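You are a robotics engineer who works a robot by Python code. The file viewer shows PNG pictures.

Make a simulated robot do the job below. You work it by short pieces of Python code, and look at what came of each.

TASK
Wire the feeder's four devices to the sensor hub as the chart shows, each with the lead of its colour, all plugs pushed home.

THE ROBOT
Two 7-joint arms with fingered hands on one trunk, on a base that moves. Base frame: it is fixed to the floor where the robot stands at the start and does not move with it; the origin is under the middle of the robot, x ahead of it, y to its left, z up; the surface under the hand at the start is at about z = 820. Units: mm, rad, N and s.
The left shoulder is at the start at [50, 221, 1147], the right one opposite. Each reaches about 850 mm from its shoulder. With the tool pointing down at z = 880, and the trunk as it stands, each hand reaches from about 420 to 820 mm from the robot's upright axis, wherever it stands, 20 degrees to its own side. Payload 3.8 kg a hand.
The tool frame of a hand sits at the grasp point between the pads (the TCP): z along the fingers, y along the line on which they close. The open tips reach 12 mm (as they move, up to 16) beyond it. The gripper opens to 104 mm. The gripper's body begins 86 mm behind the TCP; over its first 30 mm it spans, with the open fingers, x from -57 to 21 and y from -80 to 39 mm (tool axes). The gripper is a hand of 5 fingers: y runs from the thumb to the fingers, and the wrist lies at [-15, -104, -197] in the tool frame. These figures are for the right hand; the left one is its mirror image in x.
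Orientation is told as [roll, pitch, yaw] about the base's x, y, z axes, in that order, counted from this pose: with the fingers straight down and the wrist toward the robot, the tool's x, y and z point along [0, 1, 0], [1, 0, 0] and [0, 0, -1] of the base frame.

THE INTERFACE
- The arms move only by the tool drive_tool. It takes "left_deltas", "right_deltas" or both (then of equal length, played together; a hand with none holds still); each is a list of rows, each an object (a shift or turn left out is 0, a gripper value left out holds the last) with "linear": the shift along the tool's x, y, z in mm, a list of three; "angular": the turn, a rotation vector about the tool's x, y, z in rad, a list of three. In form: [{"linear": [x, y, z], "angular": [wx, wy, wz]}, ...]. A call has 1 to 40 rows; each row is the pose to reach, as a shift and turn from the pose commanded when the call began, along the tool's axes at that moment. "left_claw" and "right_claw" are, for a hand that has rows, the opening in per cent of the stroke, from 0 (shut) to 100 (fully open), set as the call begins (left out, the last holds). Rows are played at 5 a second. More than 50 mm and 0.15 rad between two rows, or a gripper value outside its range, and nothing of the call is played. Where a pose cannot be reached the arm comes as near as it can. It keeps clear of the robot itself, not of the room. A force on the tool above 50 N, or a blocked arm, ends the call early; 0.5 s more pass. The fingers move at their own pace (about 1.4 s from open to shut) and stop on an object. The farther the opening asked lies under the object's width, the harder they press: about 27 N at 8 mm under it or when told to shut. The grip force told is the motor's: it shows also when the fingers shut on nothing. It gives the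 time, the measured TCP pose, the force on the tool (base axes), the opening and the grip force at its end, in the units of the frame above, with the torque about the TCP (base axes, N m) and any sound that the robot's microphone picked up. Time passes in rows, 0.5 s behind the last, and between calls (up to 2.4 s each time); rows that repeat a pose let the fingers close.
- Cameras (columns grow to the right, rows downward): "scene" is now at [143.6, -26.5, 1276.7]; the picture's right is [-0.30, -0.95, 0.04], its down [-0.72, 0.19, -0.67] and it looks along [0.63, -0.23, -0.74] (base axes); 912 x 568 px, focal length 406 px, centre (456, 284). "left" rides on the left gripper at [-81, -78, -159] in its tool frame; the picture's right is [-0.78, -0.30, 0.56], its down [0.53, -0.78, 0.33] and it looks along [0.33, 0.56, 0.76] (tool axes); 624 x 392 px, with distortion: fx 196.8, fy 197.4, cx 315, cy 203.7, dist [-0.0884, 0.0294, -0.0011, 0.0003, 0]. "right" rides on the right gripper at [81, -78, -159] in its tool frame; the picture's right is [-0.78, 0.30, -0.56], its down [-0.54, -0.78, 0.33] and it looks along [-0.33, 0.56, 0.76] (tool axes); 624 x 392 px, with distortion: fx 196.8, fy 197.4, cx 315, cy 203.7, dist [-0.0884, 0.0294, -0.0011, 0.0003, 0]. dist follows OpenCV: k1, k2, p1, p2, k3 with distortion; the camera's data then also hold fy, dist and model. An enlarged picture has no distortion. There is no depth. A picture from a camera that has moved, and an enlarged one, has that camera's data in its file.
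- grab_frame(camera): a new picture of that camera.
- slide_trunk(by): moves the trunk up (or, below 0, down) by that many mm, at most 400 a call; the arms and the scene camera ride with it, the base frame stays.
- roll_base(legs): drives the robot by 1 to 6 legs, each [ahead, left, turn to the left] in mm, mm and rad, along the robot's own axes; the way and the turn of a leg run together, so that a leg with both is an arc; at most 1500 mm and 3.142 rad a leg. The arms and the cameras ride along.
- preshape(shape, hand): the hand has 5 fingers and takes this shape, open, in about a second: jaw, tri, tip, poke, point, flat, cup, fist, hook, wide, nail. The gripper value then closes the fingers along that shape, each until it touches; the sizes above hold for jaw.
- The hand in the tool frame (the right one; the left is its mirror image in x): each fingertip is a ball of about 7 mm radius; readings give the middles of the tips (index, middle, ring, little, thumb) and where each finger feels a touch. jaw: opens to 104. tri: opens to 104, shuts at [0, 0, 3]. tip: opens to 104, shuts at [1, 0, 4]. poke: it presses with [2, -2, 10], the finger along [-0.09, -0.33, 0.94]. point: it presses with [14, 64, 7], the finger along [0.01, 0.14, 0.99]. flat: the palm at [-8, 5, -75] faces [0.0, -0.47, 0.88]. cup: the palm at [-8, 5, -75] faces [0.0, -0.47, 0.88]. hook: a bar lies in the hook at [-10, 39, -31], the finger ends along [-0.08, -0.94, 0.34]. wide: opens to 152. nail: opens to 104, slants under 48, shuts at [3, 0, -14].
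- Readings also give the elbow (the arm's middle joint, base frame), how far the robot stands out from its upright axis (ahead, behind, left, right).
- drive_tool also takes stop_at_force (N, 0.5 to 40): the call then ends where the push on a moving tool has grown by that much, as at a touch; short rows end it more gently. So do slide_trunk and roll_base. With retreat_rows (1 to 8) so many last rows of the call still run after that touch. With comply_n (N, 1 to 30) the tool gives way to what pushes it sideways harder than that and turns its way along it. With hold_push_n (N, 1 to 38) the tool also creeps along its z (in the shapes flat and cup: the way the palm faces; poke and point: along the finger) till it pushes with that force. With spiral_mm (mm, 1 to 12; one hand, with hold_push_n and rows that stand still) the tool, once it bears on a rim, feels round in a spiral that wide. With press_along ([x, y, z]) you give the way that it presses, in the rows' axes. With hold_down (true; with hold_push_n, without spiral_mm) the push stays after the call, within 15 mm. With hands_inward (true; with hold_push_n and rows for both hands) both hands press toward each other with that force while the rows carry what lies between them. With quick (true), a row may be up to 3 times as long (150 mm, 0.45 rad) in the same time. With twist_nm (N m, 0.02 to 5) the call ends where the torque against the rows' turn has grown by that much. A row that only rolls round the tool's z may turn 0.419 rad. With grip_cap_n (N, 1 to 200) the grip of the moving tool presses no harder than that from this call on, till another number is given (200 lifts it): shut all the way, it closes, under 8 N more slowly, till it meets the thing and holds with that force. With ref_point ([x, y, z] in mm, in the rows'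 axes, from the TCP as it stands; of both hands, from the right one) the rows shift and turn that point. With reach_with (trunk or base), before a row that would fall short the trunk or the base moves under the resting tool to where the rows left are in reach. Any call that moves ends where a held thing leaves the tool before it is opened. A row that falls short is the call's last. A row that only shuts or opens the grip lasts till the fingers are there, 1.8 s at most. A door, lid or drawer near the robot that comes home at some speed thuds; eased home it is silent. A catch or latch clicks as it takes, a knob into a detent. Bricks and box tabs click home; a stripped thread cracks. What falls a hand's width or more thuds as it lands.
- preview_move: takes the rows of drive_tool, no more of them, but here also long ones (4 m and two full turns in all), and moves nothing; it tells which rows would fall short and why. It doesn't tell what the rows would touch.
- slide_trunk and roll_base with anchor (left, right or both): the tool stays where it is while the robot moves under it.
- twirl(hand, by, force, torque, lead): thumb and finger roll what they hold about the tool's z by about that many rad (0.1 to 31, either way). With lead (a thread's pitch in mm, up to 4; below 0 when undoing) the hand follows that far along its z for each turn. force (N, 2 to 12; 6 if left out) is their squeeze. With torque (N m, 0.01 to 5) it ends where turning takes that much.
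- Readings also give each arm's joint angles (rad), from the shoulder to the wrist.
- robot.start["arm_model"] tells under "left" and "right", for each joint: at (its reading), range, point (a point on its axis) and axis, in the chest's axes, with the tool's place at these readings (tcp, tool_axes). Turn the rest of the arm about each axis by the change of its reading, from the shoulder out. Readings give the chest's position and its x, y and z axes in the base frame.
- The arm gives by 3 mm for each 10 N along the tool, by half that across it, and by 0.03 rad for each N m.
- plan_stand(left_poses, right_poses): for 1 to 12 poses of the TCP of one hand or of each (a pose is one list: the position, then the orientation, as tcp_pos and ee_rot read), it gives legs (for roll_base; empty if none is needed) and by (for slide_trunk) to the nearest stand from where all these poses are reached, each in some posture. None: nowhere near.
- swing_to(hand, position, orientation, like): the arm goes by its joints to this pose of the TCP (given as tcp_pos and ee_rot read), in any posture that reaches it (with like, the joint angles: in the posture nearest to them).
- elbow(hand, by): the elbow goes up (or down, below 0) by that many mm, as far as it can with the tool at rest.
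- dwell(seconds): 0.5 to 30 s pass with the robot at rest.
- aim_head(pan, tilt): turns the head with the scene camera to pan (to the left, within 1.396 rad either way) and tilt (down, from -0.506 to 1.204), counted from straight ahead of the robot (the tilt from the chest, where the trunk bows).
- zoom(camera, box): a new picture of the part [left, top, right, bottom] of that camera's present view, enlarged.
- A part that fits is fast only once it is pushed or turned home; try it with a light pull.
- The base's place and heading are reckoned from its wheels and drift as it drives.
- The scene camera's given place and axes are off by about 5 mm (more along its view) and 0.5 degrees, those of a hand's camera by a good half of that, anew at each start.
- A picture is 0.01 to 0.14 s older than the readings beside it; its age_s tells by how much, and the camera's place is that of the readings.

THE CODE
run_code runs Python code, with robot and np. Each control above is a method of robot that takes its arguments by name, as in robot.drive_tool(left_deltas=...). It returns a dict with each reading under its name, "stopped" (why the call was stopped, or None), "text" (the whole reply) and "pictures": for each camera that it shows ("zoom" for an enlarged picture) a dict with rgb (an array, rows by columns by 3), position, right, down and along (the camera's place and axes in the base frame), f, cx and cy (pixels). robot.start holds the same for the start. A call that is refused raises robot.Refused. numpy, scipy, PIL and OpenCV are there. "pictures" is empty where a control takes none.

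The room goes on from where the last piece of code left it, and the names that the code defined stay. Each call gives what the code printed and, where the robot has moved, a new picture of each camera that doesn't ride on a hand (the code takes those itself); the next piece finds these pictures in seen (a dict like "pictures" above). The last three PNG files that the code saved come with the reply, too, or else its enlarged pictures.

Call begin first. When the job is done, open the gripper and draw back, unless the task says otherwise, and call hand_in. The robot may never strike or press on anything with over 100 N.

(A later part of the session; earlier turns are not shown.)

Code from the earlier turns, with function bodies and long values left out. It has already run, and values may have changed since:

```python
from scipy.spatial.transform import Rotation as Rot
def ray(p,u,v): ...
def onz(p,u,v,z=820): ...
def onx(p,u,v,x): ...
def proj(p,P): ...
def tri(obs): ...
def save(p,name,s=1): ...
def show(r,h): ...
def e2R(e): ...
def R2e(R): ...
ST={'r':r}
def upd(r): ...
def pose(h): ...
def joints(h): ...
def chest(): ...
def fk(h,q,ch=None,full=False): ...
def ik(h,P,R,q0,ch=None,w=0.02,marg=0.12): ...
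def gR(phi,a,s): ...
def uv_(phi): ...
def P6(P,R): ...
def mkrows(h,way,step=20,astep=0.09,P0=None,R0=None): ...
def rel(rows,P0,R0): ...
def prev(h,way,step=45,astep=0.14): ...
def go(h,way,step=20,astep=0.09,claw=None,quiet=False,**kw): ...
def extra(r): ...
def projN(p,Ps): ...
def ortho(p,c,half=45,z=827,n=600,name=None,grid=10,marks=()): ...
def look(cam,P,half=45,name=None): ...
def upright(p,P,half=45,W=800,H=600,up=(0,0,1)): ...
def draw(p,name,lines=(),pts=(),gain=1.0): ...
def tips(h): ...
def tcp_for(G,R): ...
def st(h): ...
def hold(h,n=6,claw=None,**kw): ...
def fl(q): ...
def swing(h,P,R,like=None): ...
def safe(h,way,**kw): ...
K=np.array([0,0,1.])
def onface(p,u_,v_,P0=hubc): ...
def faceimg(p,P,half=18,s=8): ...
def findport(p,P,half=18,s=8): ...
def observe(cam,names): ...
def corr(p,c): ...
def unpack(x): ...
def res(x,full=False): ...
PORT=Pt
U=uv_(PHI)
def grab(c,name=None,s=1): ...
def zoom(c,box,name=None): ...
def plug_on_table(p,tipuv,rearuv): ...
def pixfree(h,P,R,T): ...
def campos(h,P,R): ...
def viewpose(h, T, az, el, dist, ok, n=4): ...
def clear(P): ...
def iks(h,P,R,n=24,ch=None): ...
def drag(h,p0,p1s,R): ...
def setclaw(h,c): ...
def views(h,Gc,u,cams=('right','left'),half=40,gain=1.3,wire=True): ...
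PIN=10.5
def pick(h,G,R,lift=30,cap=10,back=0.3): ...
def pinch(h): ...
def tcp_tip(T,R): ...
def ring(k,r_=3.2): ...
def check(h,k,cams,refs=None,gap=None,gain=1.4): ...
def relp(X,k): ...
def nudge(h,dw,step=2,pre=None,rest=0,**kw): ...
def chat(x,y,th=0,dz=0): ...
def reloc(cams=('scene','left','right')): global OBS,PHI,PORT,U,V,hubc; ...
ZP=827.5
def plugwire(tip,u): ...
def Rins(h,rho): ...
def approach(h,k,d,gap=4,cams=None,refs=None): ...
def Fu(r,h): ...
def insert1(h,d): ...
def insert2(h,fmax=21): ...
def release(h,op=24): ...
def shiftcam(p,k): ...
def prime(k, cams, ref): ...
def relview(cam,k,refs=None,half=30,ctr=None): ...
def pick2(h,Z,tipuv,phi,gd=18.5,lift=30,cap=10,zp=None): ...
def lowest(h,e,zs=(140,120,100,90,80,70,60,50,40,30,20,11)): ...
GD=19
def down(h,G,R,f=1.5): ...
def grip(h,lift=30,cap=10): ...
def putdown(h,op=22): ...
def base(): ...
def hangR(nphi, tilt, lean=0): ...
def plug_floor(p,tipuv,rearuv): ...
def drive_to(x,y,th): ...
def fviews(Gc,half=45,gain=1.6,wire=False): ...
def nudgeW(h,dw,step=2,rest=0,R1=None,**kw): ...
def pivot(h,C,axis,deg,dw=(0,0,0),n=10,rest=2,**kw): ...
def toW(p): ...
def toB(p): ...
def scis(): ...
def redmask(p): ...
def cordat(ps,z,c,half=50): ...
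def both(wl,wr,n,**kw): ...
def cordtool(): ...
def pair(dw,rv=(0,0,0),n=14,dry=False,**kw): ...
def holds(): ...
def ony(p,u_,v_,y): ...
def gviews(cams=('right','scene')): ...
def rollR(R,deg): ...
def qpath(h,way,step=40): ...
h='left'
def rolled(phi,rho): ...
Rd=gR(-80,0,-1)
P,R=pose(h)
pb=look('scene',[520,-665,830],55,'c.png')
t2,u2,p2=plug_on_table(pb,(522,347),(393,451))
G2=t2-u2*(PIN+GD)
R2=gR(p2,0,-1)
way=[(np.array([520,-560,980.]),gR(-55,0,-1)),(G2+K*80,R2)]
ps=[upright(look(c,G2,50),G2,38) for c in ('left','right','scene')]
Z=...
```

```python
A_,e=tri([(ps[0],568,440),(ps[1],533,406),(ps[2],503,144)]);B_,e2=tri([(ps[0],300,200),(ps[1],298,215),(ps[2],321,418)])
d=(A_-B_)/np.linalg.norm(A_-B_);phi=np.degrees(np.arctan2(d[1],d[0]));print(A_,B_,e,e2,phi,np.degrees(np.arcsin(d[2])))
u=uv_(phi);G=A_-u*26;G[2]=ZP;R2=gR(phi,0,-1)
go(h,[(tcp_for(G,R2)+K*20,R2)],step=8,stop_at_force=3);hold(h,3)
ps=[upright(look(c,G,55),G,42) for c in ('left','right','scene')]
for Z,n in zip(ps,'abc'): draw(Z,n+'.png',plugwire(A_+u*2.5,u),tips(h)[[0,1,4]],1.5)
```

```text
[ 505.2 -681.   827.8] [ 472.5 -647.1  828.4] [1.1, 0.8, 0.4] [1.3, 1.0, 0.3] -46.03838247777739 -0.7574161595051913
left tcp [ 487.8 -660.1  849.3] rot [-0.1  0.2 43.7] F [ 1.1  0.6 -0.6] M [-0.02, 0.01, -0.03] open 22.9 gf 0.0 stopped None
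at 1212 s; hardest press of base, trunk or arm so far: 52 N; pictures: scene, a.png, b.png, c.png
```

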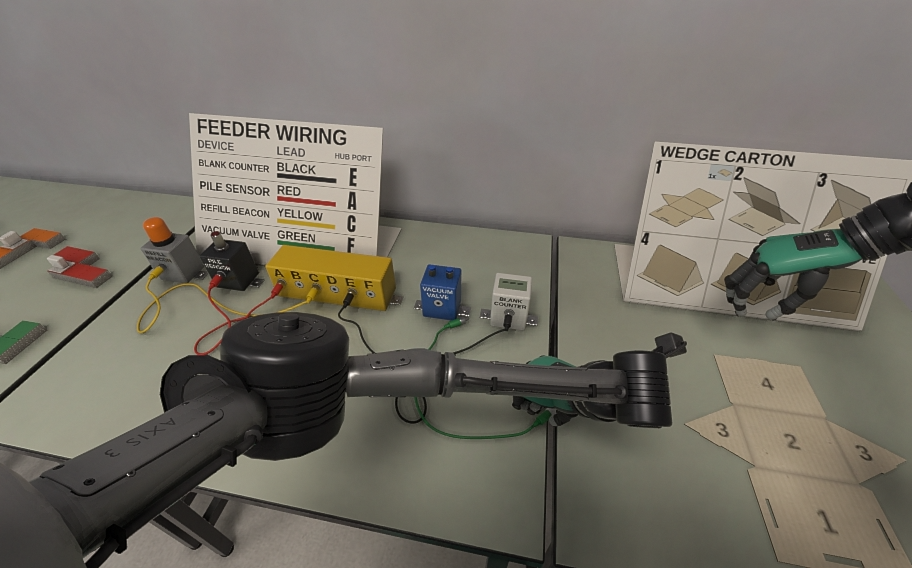

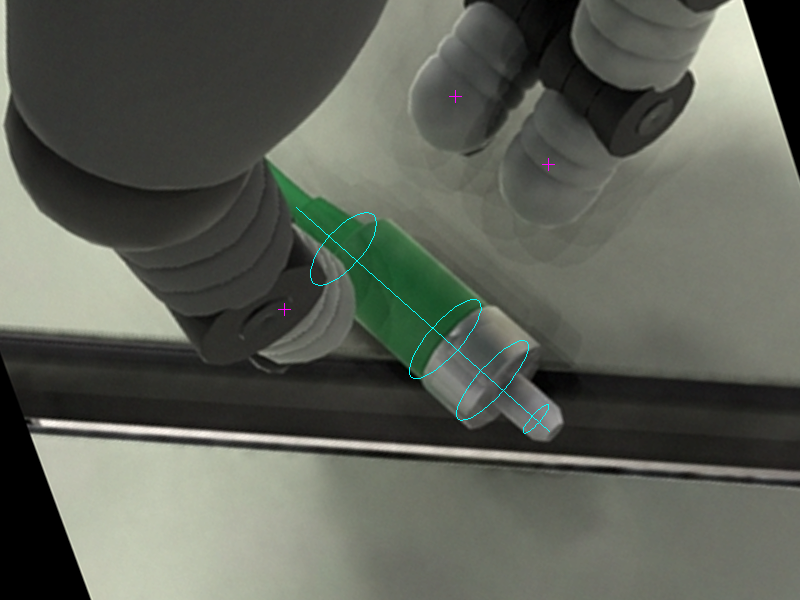

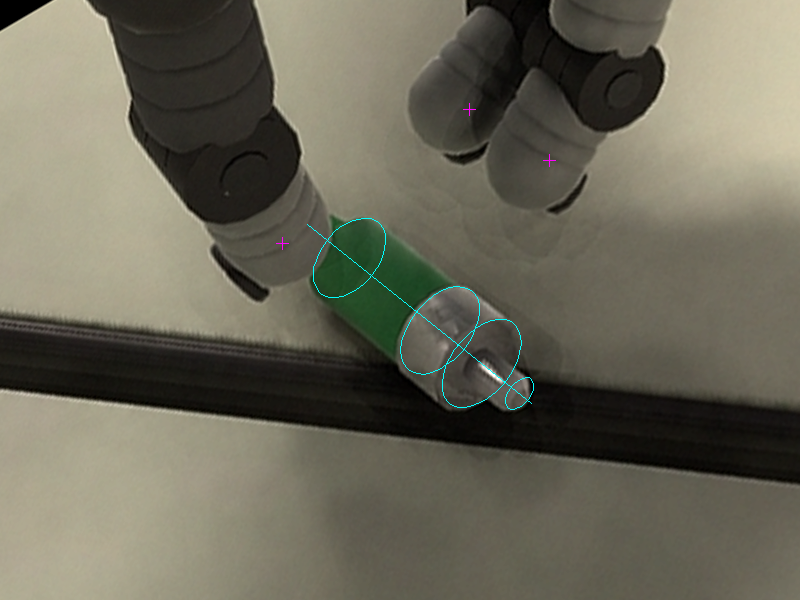

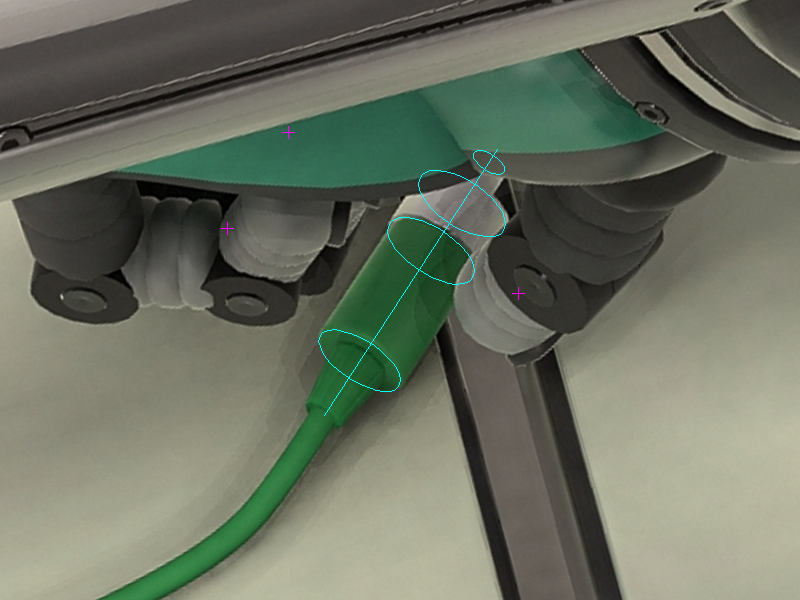

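```python
Th,e=tri([(ps[0],305,312),(ps[1],278,237),(ps[2],503,303)]);Ix,e2=tri([(ps[0],548,180),(ps[1],533,165)]);Mi,e3=tri([(ps[0],458,105),(ps[1],455,108)])
Pb,e4=tri([(ps[0],544,421),(ps[1],515,392),(ps[2],490,163)]);print(e,e2,e3,e4,Pb)
Gt=Pb-u*26
rel_=[R2.T@(X-Gt) for X in (Th,Ix,Mi)];print(rel_)
off=rel_[0]/2+(rel_[1]+rel_[2])/4;print('offset',off)
P,R=pose(h);dw=-R2@off
a_=P+[dw[0],dw[1],0];b_=P+[dw[0],dw[1],dw[2]+8]
rows=mkrows(h,[(a_,R2),(a_,R2),(b_,R2)],3)+mkrows(h,[(P+dw-K*5,R2)],1.1,P0=b_,R0=R2)
r=upd(robot.drive_tool(left_deltas=rel(rows,P,R),stop_at_force=3));show(r,h);st(h);print(pose(h)[0]-P,dw)
ps=[upright(look(c,G,55),G,42) for c in ('left','right')]
for Z,n in zip(ps,'abc'): draw(Z,n+'.png',(),(),1.5)
```

```text
[2.1, 1.8, 0.5] [0.7, 0.7] [0.9, 0.9] [1.0, 0.7, 0.3] [ 505.3 -681.2  828. ]
[array([  2.2, -17.4, -16.7]), array([ -9.2,  16.7, -21.2]), array([  7.6,  16.9, -21.2])]
offset [  0.7  -0.3 -19. ]
left tcp [ 489.7 -661.8  831.9] rot [-0.5 -0.3 44.2] F [ 0.4 -0.3  0.9] M [0.03, 0.0, -0.03] open 24.2 gf 0.0 stopped stopped in row 16 (left hand): the force on the tool changed by as much as was asked; the commanded pose now lies on the row's line, as far along as the tool got
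   tips [-9.1 18.4  4.9] [  0.  -20.7   3.1] touch [[-6.2, 19.5, 12.0], [13.4, 17.0, 11.2], None, None, None] open 24.2 gf 0.0
[  2.1  -1.4 -17.4] [  0.7  -0.3 -19. ]
at 1216 s; hardest press of base, trunk or arm so far: 52 N; pictures: scene, a.png, b.png
```

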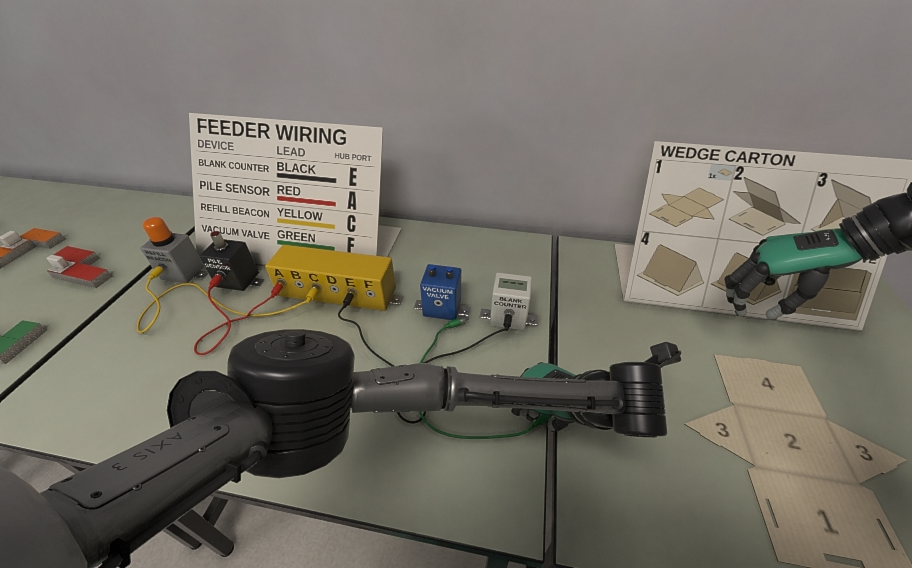

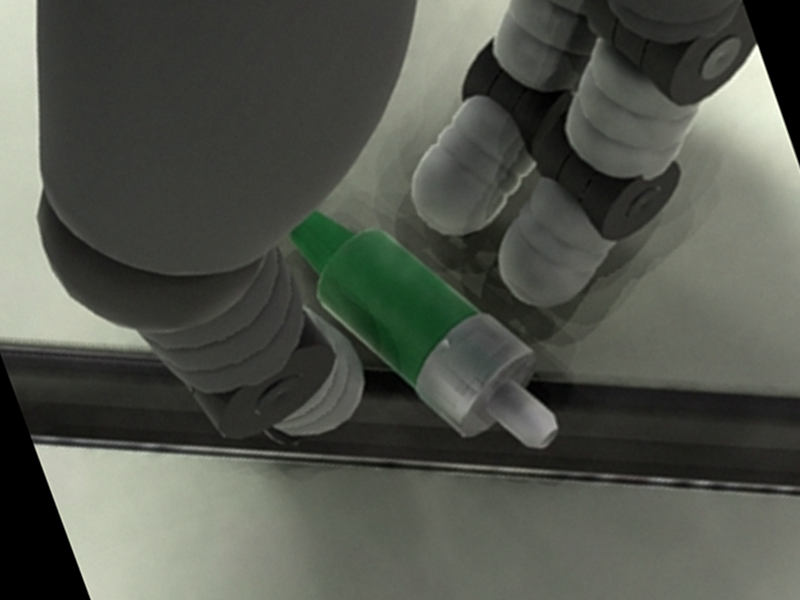

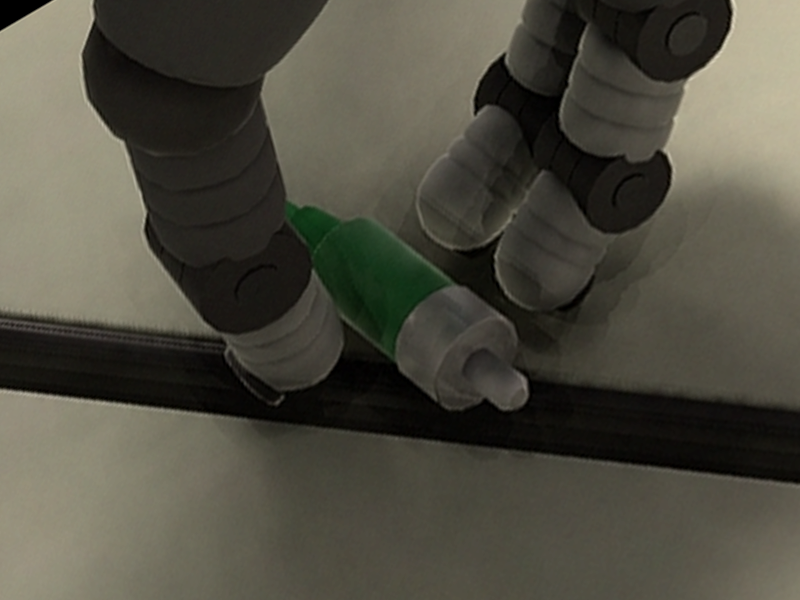

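```python
k='F';TIPT=np.array([-28.5,-2,5.5]);Ri=Rins(h,4)
P,R=pose(h)
way=[(np.array([505,-620,872.]),rolled(-62,4)),(np.array([550,-500,878.]),rolled(-60,8)),(np.array([590,-390,880.]),rolled(-30,8)),(tcp_tip(PORT[k]-U*35+K*4,Ri),Ri)]
qpath(h,way,100)
r=hold(h,8,0,grip_cap_n=10);st(h)
t=r.get('left_touch') or [None]*5
if t[0] and t[1] and t[4] and max(t[0][2],t[1][2],t[4][2])<6.3:
    r=go(h,[(pose(h)[0]+K*22,R2)],step=5,stop_at_force=5);st(h)
P,R=pose(h);tipm=P+R@TIPT
ps=[upright(look(c,tipm,50),P+R@[-12,0,5],38) for c in ('left','right')]
for Z,n in zip(ps,'abc'): draw(Z,n+'.png',plugwire(tipm,-R[:,0]),(),1.5)
```

```text
[ 497. -641.  852.] [1.12, 0.04, -1.63, 1.43, 0.54, -1.73, 2.06] margin 0.27 j 6 0.0
[ 505. -620.  872.] [1.17, 0.17, -1.61, 1.57, 0.59, -1.67, 1.92] margin 0.34 j 6 0.0
[ 528. -560.  875.] [1.18, 0.35, -1.58, 1.65, 0.63, -1.6, 1.85] margin 0.41 j 6 0.0
[ 550. -500.  878.] [1.2, 0.51, -1.54, 1.67, 0.68, -1.52, 1.76] margin 0.49 j 6 0.0
[ 563. -463.  879.] [1.19, 0.55, -1.51, 1.64, 0.7, -1.56, 1.84] margin 0.45 j 6 0.0
[ 577. -427.  879.] [1.19, 0.58, -1.48, 1.58, 0.73, -1.6, 1.91] margin 0.41 j 6 0.0
[ 590. -390.  880.] [1.18, 0.6, -1.44, 1.51, 0.75, -1.63, 1.98] margin 0.38 j 6 0.0
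[ 600. -373.  878.] [1.18, 0.56, -1.43, 1.41, 0.76, -1.67, 2.05] margin 0.34 j 6 0.0
[ 611. -356.  875.] [1.19, 0.52, -1.42, 1.3, 0.76, -1.71, 2.13] margin 0.3 j 6 0.0
[ 621. -338.  873.] [1.19, 0.47, -1.4, 1.17, 0.77, -1.74, 2.19] margin 0.27 j 6 0.0
   tips [-9.2 11.6  4.2] [ -0.8 -11.7   3.4] touch [[-9.2, 9.6, 6.0], [8.5, 6.6, 4.3], None, None, [0.8, -7.0, 3.8]] open 10.9 gf 9.8
left tcp [ 489.2 -659.9  852.9] rot [ 0.3 -0.1 44.1] F [ 0.7 -0.3  0.2] M [-0.02, 0.0, 0.03] open 10.5 gf 10.2 stopped None
   tips [-9.2 11.6  4.2] [  0.7 -12.9   2.9] touch [[-11.0, 7.2, 4.4], [7.8, 5.8, 4.4], None, None, [1.2, -6.7, 4.0]] open 10.5 gf 10.2
at 1219 s; hardest press of base, trunk or arm so far: 52 N; pictures: scene, a.png, b.png
```

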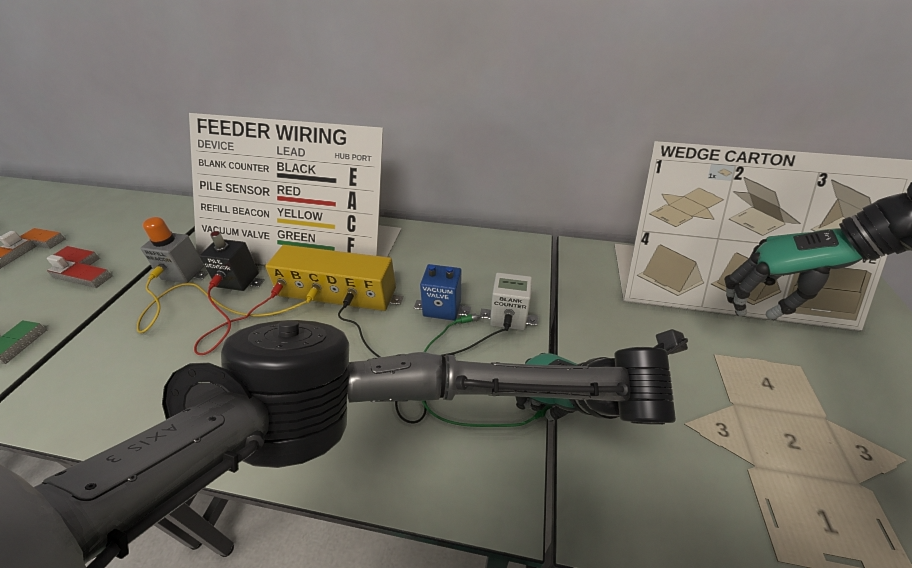

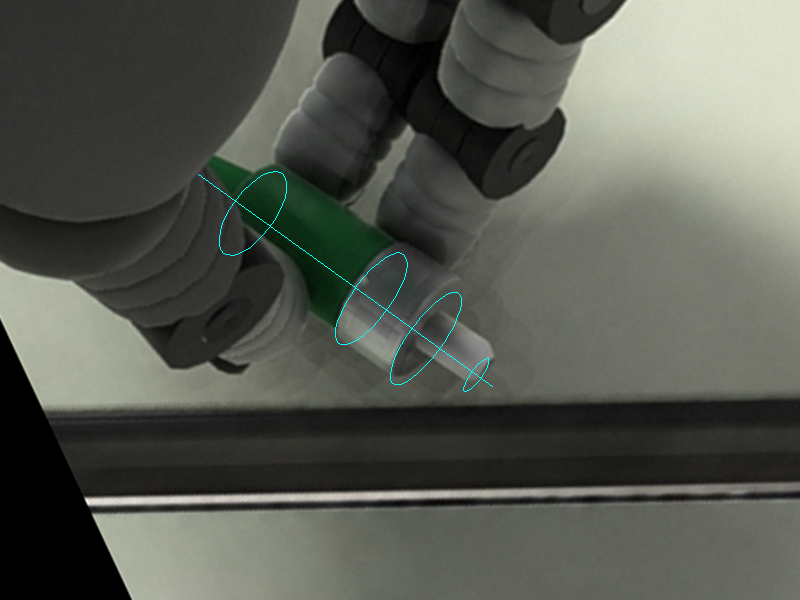

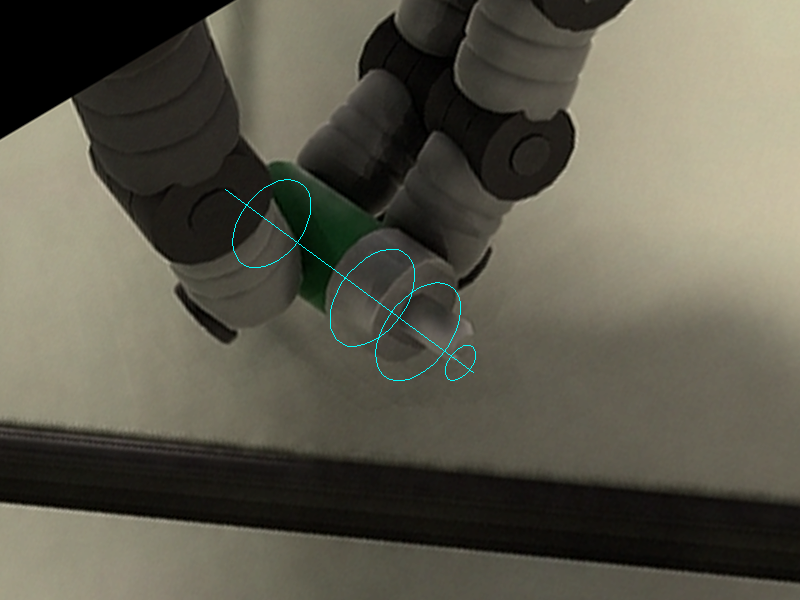

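```python
P,R=pose(h);Xb,e=tri([(ps[0],473,356),(ps[1],454,333)]);print(R.T@(Xb-P),e)
TIPT=np.array([-28.3,-0.5,4.0])
way[-1]=(tcp_tip(PORT[k]-U*35+K*3,Ri),Ri);way.append((tcp_tip(PORT[k]-U*14,Ri),Ri))
rl=mkrows(h,way,15,0.09);n=len(rl);print(n)
Pr,Rr=pose('right');Pv=np.array([699,-613,1005.]);Rv=gR(10,40,-1);rv=Rot.from_matrix(Rv@Rr.T).as_rotvec()
rr=[]
for i in range(1,n+1):
    s=np.clip((i-0.25*n)/(0.7*n),0,1);s2=min(1,i/(0.6*n))
    pos=Pr+(Pv-Pr)*s;pos[2]=Pr[2]+(Pv[2]-Pr[2])*s2
    rr.append((pos,Rot.from_rotvec(rv*s2).as_matrix()@Rr))
a=dict(left_deltas=rel(rl+[rl[-1]]*2,P,R),right_deltas=rel(rr+[rr[-1]]*2,Pr,Rr))
o=robot.preview_move(**a)['text'];print(o[:200])
if o.startswith('every row'):
    r=upd(robot.drive_tool(**a));show(r,h);show(r,'right');st(h);print(fl(joints(h)),r.get('heard'))
    cams=('scene','right','left');Zs=check(h,k,cams,['F','D'])
```

```text
[-25.5  -2.5   0.8] [0.1, 0.1]
29
every row is in reach
left fingertips at the last pose, as now bent (base frame): [[652.0, -332.0, 863.0], [634.0, -332.0, 863.0], [618.0, -340.0, 933.0], [606.0, -340.0, 939.0], [640.0, -356.0, 866.0
left tcp [ 642.9 -343.5  866.4] rot [-0.1  4.1 85.4] F [-0.2  0.8 -0.1] M [-0.03, -0.03, -0.04] open 10.3 gf 10.3 stopped None
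right tcp [ 698.6 -613.5 1006. ] rot [-39.9  -0.1 100.2] F [ 0.1  0.  -0.4] M [0.0, 0.02, -0.02] open 26.4 gf 0.0 stopped None
   tips [-9.2 11.6  4.2] [  0.2 -13.    3.4] touch [[-9.9, 7.2, 3.3], [8.8, 5.5, 3.7], None, None, [0.0, -8.0, 3.9]] open 10.3 gf 10.3
[1.2, 0.38, -1.39, 1.0, 0.74, -1.69, 2.13] None
model tip rel port (u,v,z) [-12.8  -2.   -1.2]
scene ref none 0 shift [0. 0. 0.]
right ref D 0.81 shift [ 0.5 -0.3 -0.3]
left ref none 0 shift [0. 0. 0.]
at 1226 s; hardest press of base, trunk or arm so far: 52 N; pictures: scene, a.png, b.png, c.png
```

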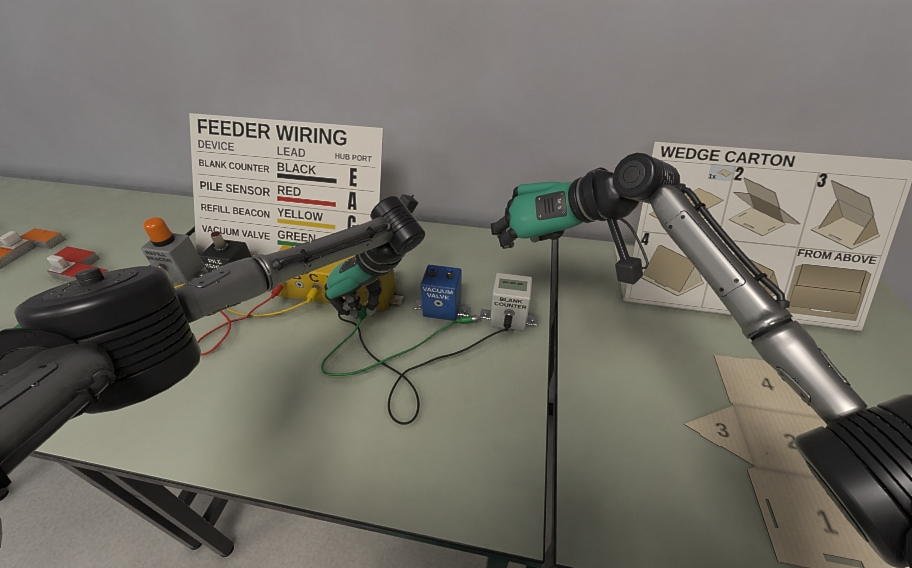

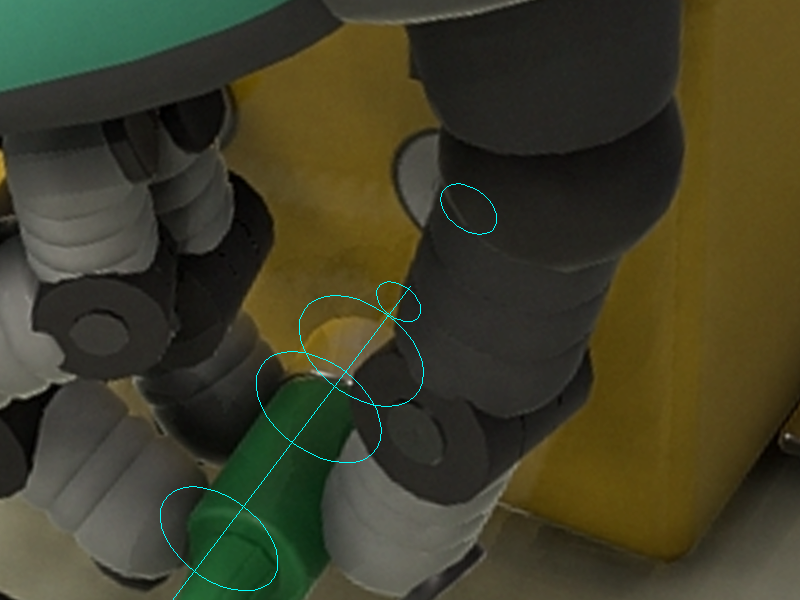

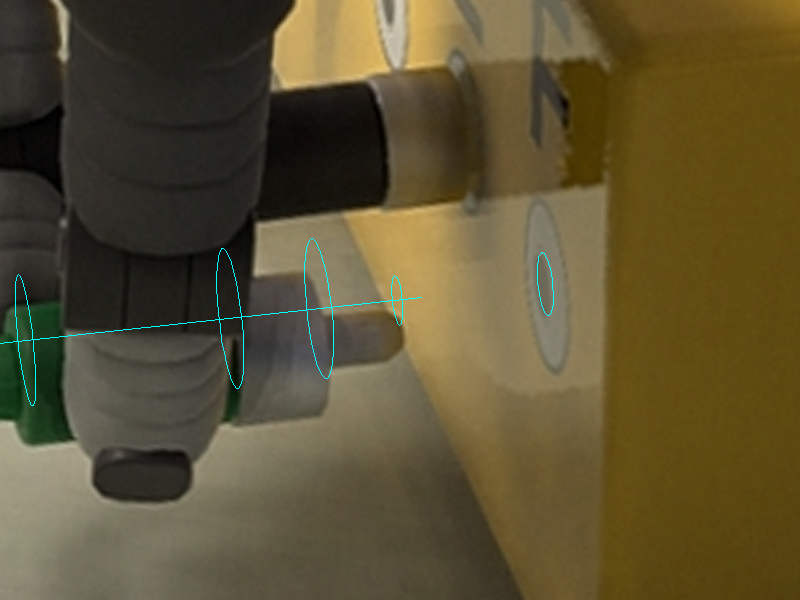

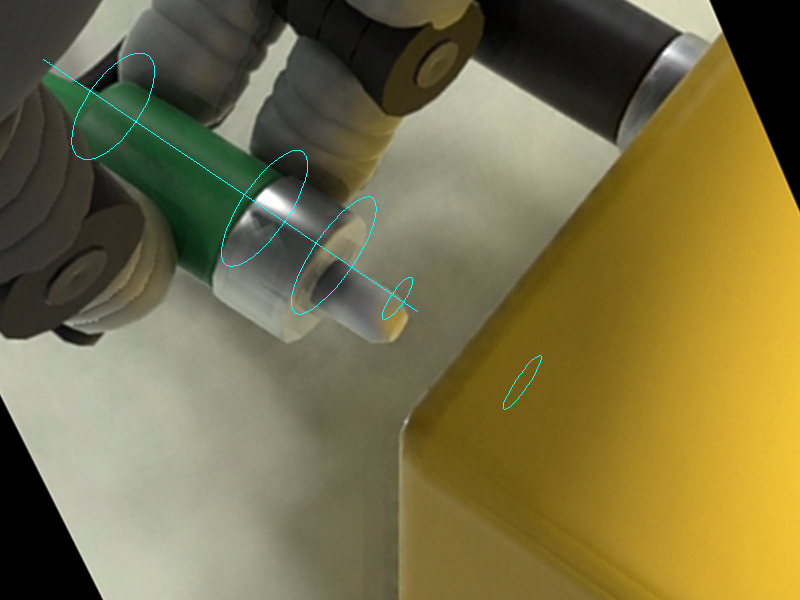

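```python
X,e=tri([(Zs[1],379,336),(Zs[2],381,315)]);d=relp(X,k);print(d,e)
X2,e=tri([(Zs[0],242,569),(Zs[1],20,373)]);dr=relp(X2,k);print('rear',dr,e)
X3,e=tri([(Zs[0],330,429),(Zs[1],228,353)]);ds=relp(X3,k);print('seam',ds,e)
Zs=approach(h,k,d,4,cams,['F','D'])
```

```text
[-17.   -0.9  -3.6] [0.4, 0.4]
rear [-53.8  -3.1  -1.8] [0.1, 0.1]
seam [-32.6  -1.4  -2.7] [0.4, 0.4]
moved uvz [9.1 0.1 4.6] F uvz [-0.3  0.  -0.4] stopped None
   tips [-9.6 11.   2.7] [  0.2 -12.5   3.5] touch [[-10.5, 6.5, 3.7], [8.9, 5.8, 4.1], None, None, [1.2, -8.4, 3.7]] open 10.3 gf 10.4
   > left_touch: [[-10.5, 6.5, 3.7], [8.9, 5.8, 4.1], -, -, [1.2, -8.4, 3.7]]
   > hardest press of base, trunk or arm so far: 52 N
   > stops so far: 3
model tip rel port (u,v,z) [-3.7 -1.9  3.3]
scene ref none 0 shift [0. 0. 0.]
right ref none 0 shift [0. 0. 0.]
left ref none 0 shift [0. 0. 0.]
at 1228 s; hardest press of base, trunk or arm so far: 52 N; pictures: scene, a.png, b.png, c.png
```

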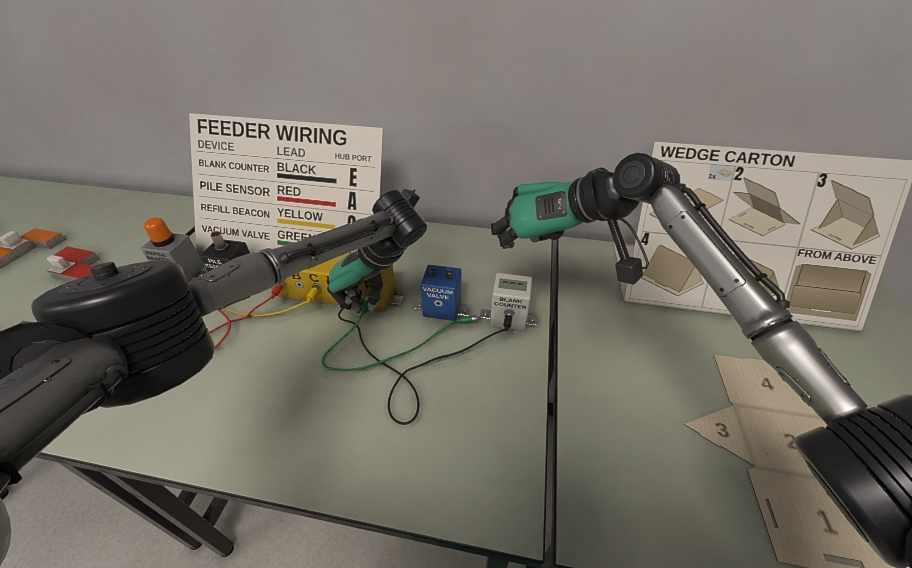

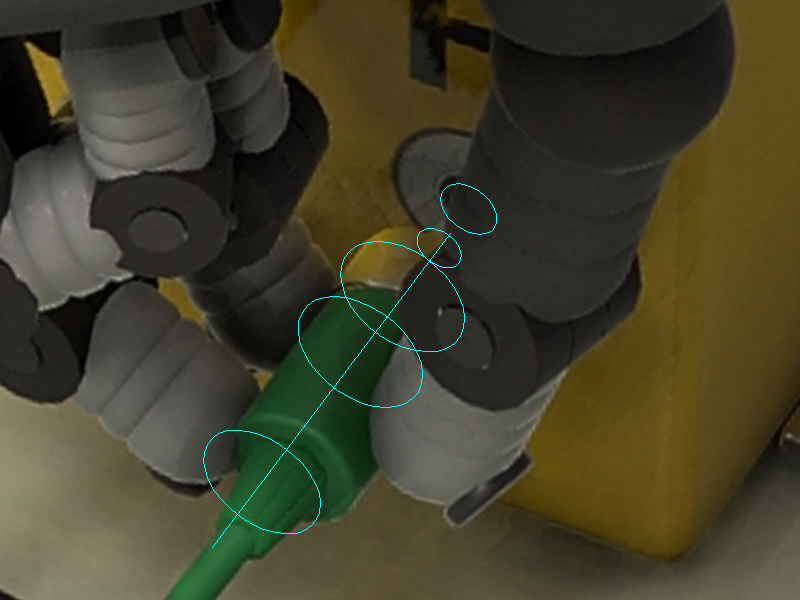

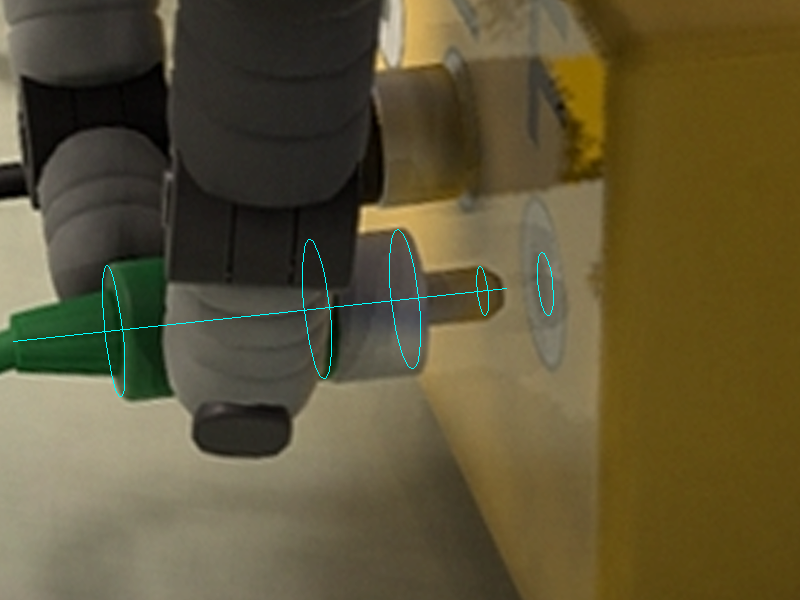

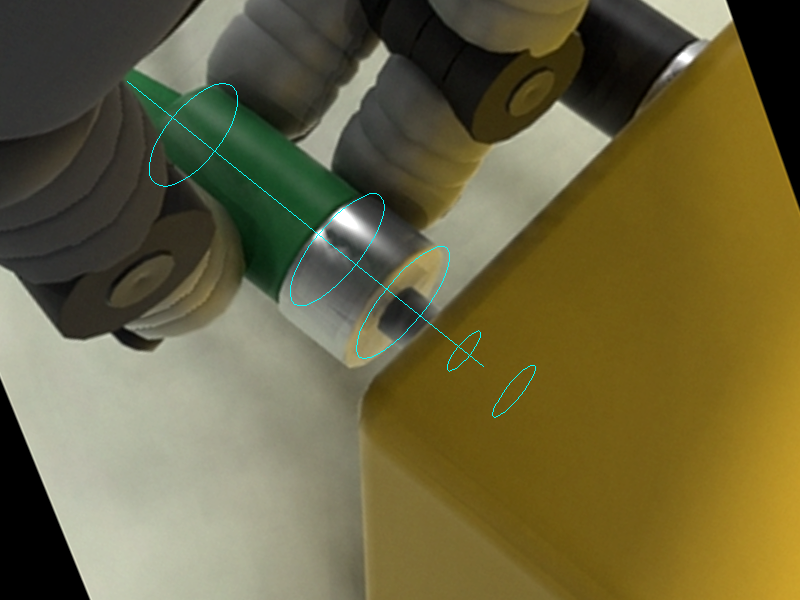

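```python
dep=insert1(h,np.array([-6.7,-0.8,0.0]))
if dep>3.5 and ST['r'].get('left_touch'):
    heard=insert2(h)
Zs=check(h,k,cams,['D'],gap=-10.5)
```

```text
moved uvz [9.2 3.  0.3] F uvz [-5.9  0.4 -0.1] stopped None
   tips [-8.6 10.9  3.1] [  2.  -12.3   2.6] touch [[-9.4, 6.8, 4.1], [8.6, 6.3, 3.9], None, None, [2.0, -8.4, 3.7]] open 10.2 gf 9.7
   > left_touch: [[-9.4, 6.8, 4.1], [8.6, 6.3, 3.9], -, -, [2.0, -8.4, 3.7]]
   > hardest press of base, trunk or arm so far: 52 N
   > stops so far: 3
depth 5.0
moved uvz [ 4.5 -0.2 -0.8] F uvz [-11.8   0.9   0.6] stopped None
   tips [-8.6 10.9  3.1] [  2.  -12.3   2.6] touch [[-7.9, 7.0, 3.9], [8.9, 4.5, 4.3], None, None, [2.2, -7.9, 3.7]] open 9.3 gf 15.3
   > left_touch: [[-7.9, 7.0, 3.9], [8.9, 4.5, 4.3], -, -, [2.2, -7.9, 3.7]]
   > hardest press of base, trunk or arm so far: 52 N
   > stops so far: 3
moved uvz [2.7 0.8 0.9] F uvz [-12.4   1.2   1.1] stopped None
   tips [-7.8 11.4  4. ] [  0.7 -12.1   2.8] touch [[-8.2, 5.9, 3.5], [8.5, 6.3, 4.2], None, None, [1.6, -8.4, 3.4]] open 7.8 gf 18.8
   SOUND heard snap
   > left_touch: [[-8.2, 5.9, 3.5], [8.5, 6.3, 4.2], -, -, [1.6, -8.4, 3.4]]
   > heard: snap
   > hardest press of base, trunk or arm so far: 52 N
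   > stops so far: 3
heard True
model tip rel port (u,v,z) [12.8  2.   3.7]
scene ref none 0 shift [0. 0. 0.]
right ref none 0 shift [0. 0. 0.]
left ref none 0 shift [0. 0. 0.]
at 1235 s; hardest press of base, trunk or arm so far: 52 N; pictures: scene, a.png, b.png, c.png
```

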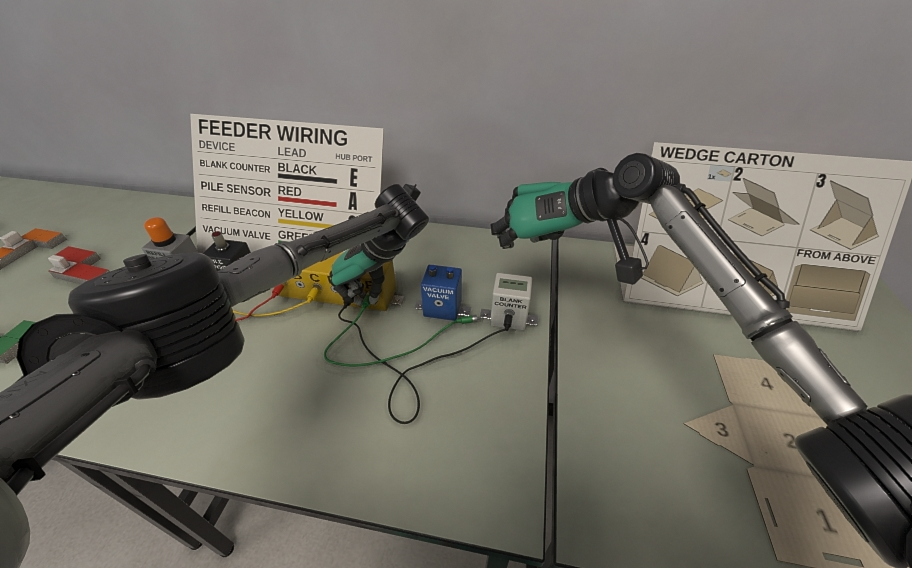

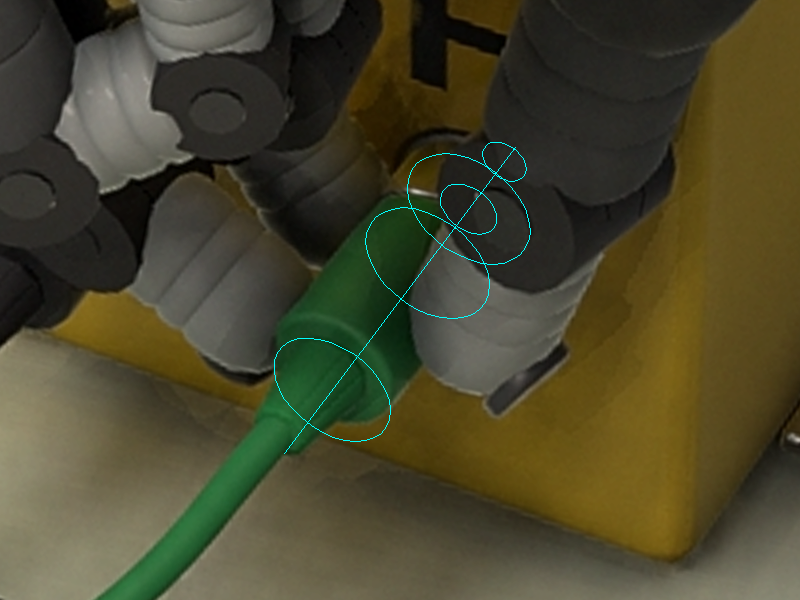

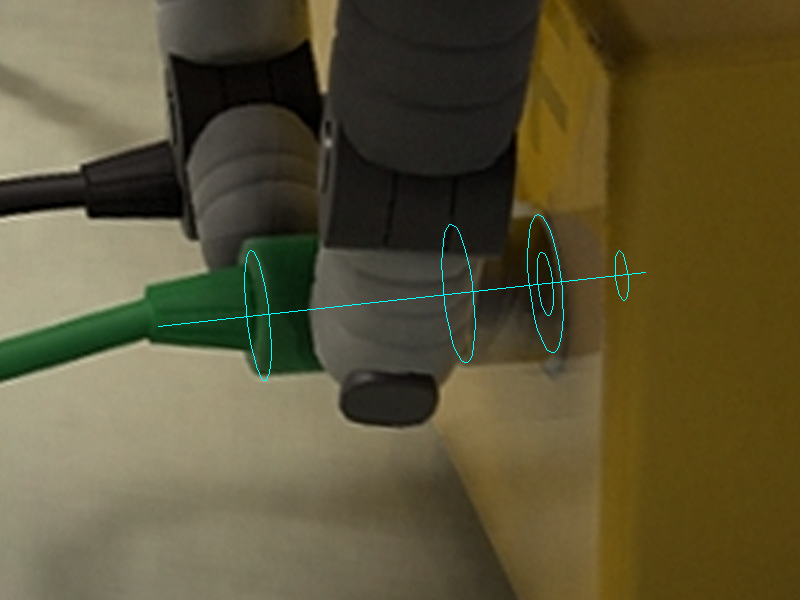

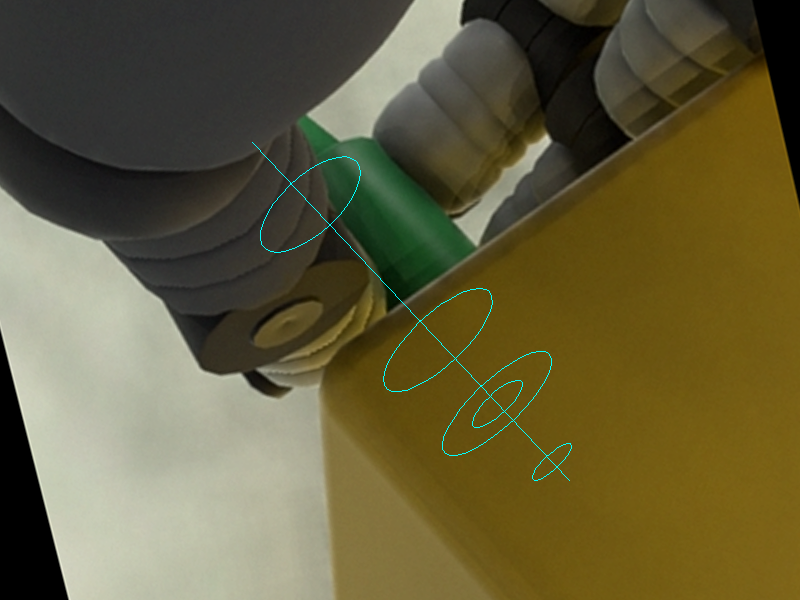

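```python
release(h,18)
P,R=pose(h)
safe(h,[(P+[-40,0,40],R),(np.array([540,-280,1040.]),gR(-50,0,-1))],step=15,astep=0.1)
FREE=['B','D','valve']
Z=relview('right','F',['D']);draw(Z,'a.png',plugwire(PORT['F']+U*10.5,U),(),1.5)
p=look('scene',[600,-440,830],150,'b.png')
```

```text
pull 5.0 F -5.4 None
  pull 3.0 F 1.0 None
  pull 0.8 F 2.5 None
   tips [-9.1 13.9  4.1] [ -1.1 -16.5   2.9] touch [None, [6.3, 35.1, 0.0], None, None, None] open 18.6 gf 0.2
left tcp [ 652.9 -338.   914.1] rot [ 0.3  4.1 85.4] F [-0.2 -0.8  0.4] M [0.05, -0.02, 0.05] open 19.9 gf 0.0 stopped None
   > hardest press of base, trunk or arm so far: 52 N
   > stops so far: 3
left tcp [ 540.2 -279.9 1041.6] rot [ 0.1  0.  39.8] F [ 0.7  0.6 -0.1] M [-0.02, -0.01, -0.01] open 19.9 gf 0.1 stopped None
   q [1.34, 1.15, -1.3, 2.08, 0.83, -1.64, 1.55] elbow [224.7, -98.4, 1217.7]
right ref none 0 shift [0. 0. 0.]
at 1248 s; hardest press of base, trunk or arm so far: 52 N; pictures: scene, a.png, b.png
```

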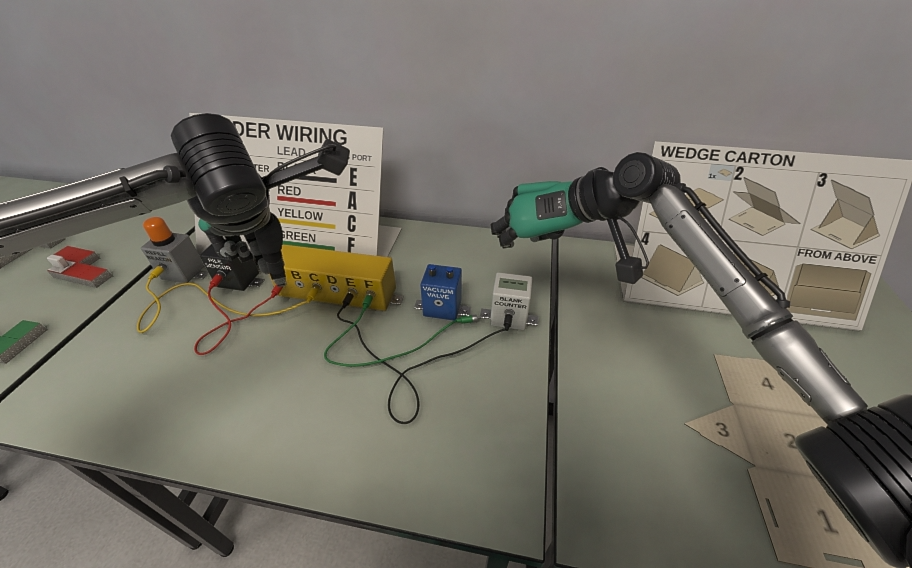

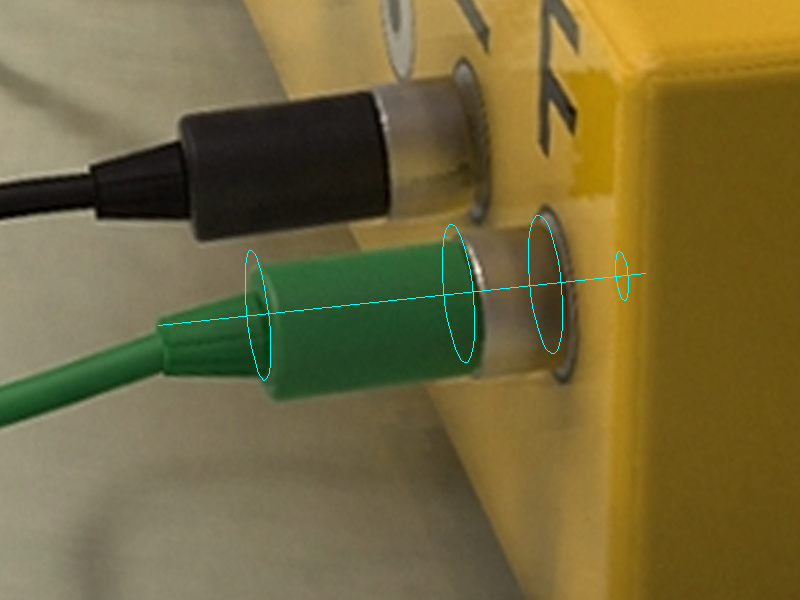

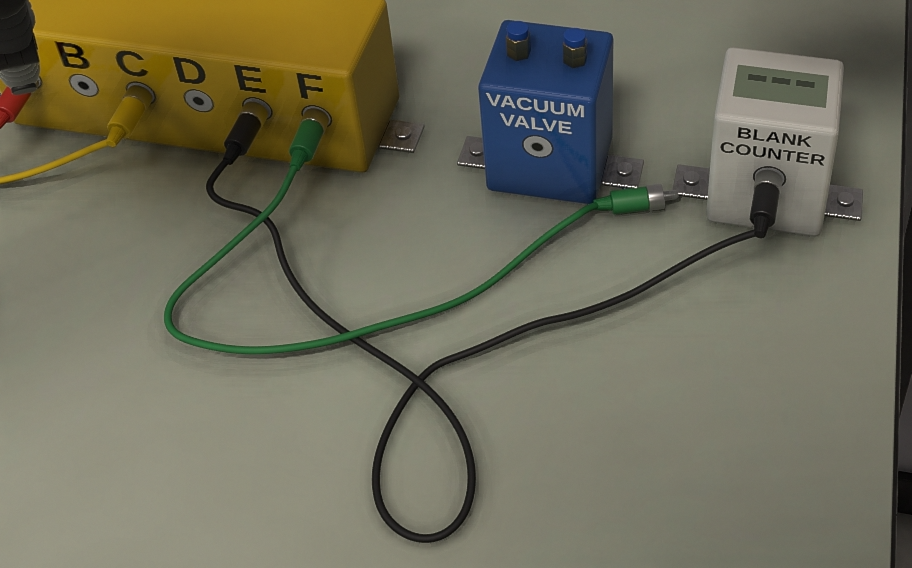

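```python
for uv in ((168,318),(200,344),(250,350),(285,262),(320,315),(597,205)): print(uv,onz(p,*uv,823))
p0=onz(p,232,310,823);print(p0);Rd=gR(-105,0,-1)
qpath(h,[(np.array([p0[0],p0[1],930.]),Rd),(np.array([p0[0],p0[1],832.]),Rd),(np.array([455,-270,832.]),Rd)],120)
safe(h,[(np.array([p0[0],p0[1],930.]),Rd)],step=25,astep=0.1,claw=3)
go(h,[(np.array([p0[0],p0[1],850.]),Rd)],step=10,stop_at_force=3)
Z=upright(look('left',p0,70),p0,55);draw(Z,'a.png',(),[x*[1,1,0]+[0,0,821] for x in tips(h)[[0,1,4]]],1.4)
Z=upright(look('right',p0,70),p0,55);draw(Z,'b.png',(),[x*[1,1,0]+[0,0,821] for x in tips(h)[[0,1,4]]],1.4)
```

```text
(168, 318) [ 566.9 -290.   823. ]
(200, 344) [ 552.3 -312.4  823. ]
(250, 350) [ 551.4 -339.6  823. ]
(285, 262) [ 610.9 -341.4  823. ]
(320, 315) [ 577.4 -370.1  823. ]
(597, 205) [ 671.3 -508.9  823. ]
[ 575.6 -322.3  823. ]
[ 547. -288. 1019.] [1.3, 1.17, -1.33, 2.07, 0.81, -1.47, 1.41] margin 0.44 j 4 0.0
[ 554. -297.  997.] [1.27, 1.19, -1.35, 2.05, 0.8, -1.29, 1.25] margin 0.46 j 4 0.0
[ 561. -305.  975.] [1.24, 1.2, -1.38, 2.0, 0.82, -1.12, 1.08] margin 0.51 j 4 0.0
[ 569. -314.  952.] [1.21, 1.18, -1.41, 1.94, 0.87, -0.96, 0.87] margin 0.57 j 4 0.0
[ 576. -322.  930.] [1.2, 1.16, -1.43, 1.85, 0.98, -0.81, 0.62] margin 0.66 j 4 0.0
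[ 576. -322.  832.] [1.04, 1.04, -1.49, 1.67, 0.8, -0.63, 0.69] margin 0.84 j 4 0.0
[ 515. -296.  832.] [0.97, 1.24, -1.5, 1.88, 0.69, -0.59, 0.79] margin 0.63 j 4 0.0
[ 455. -270.  832.] [0.89, 1.44, -1.52, 2.05, 0.56, -0.51, 0.9] margin 0.47 j 4 0.0
left tcp [ 577.1 -321.8  930.5] rot [  0.    0.  -14.8] F [ 0.  -0.3  0.5] M [0.02, 0.0, -0.01] open 4.2 gf 0.1 stopped None
   q [1.21, 1.16, -1.44, 1.86, 0.97, -0.81, 0.62] elbow [218.6, -95.1, 1196.7]
left tcp [ 574.3 -323.6  848.6] rot [  0.    0.  -14.7] F [ 0.1 -0.4  0.3] M [-0.04, -0.01, 0.0] open 4.2 gf 0.1 stopped None
at 1254 s; hardest press of base, trunk or arm so far: 52 N; pictures: scene, a.png, b.png
```

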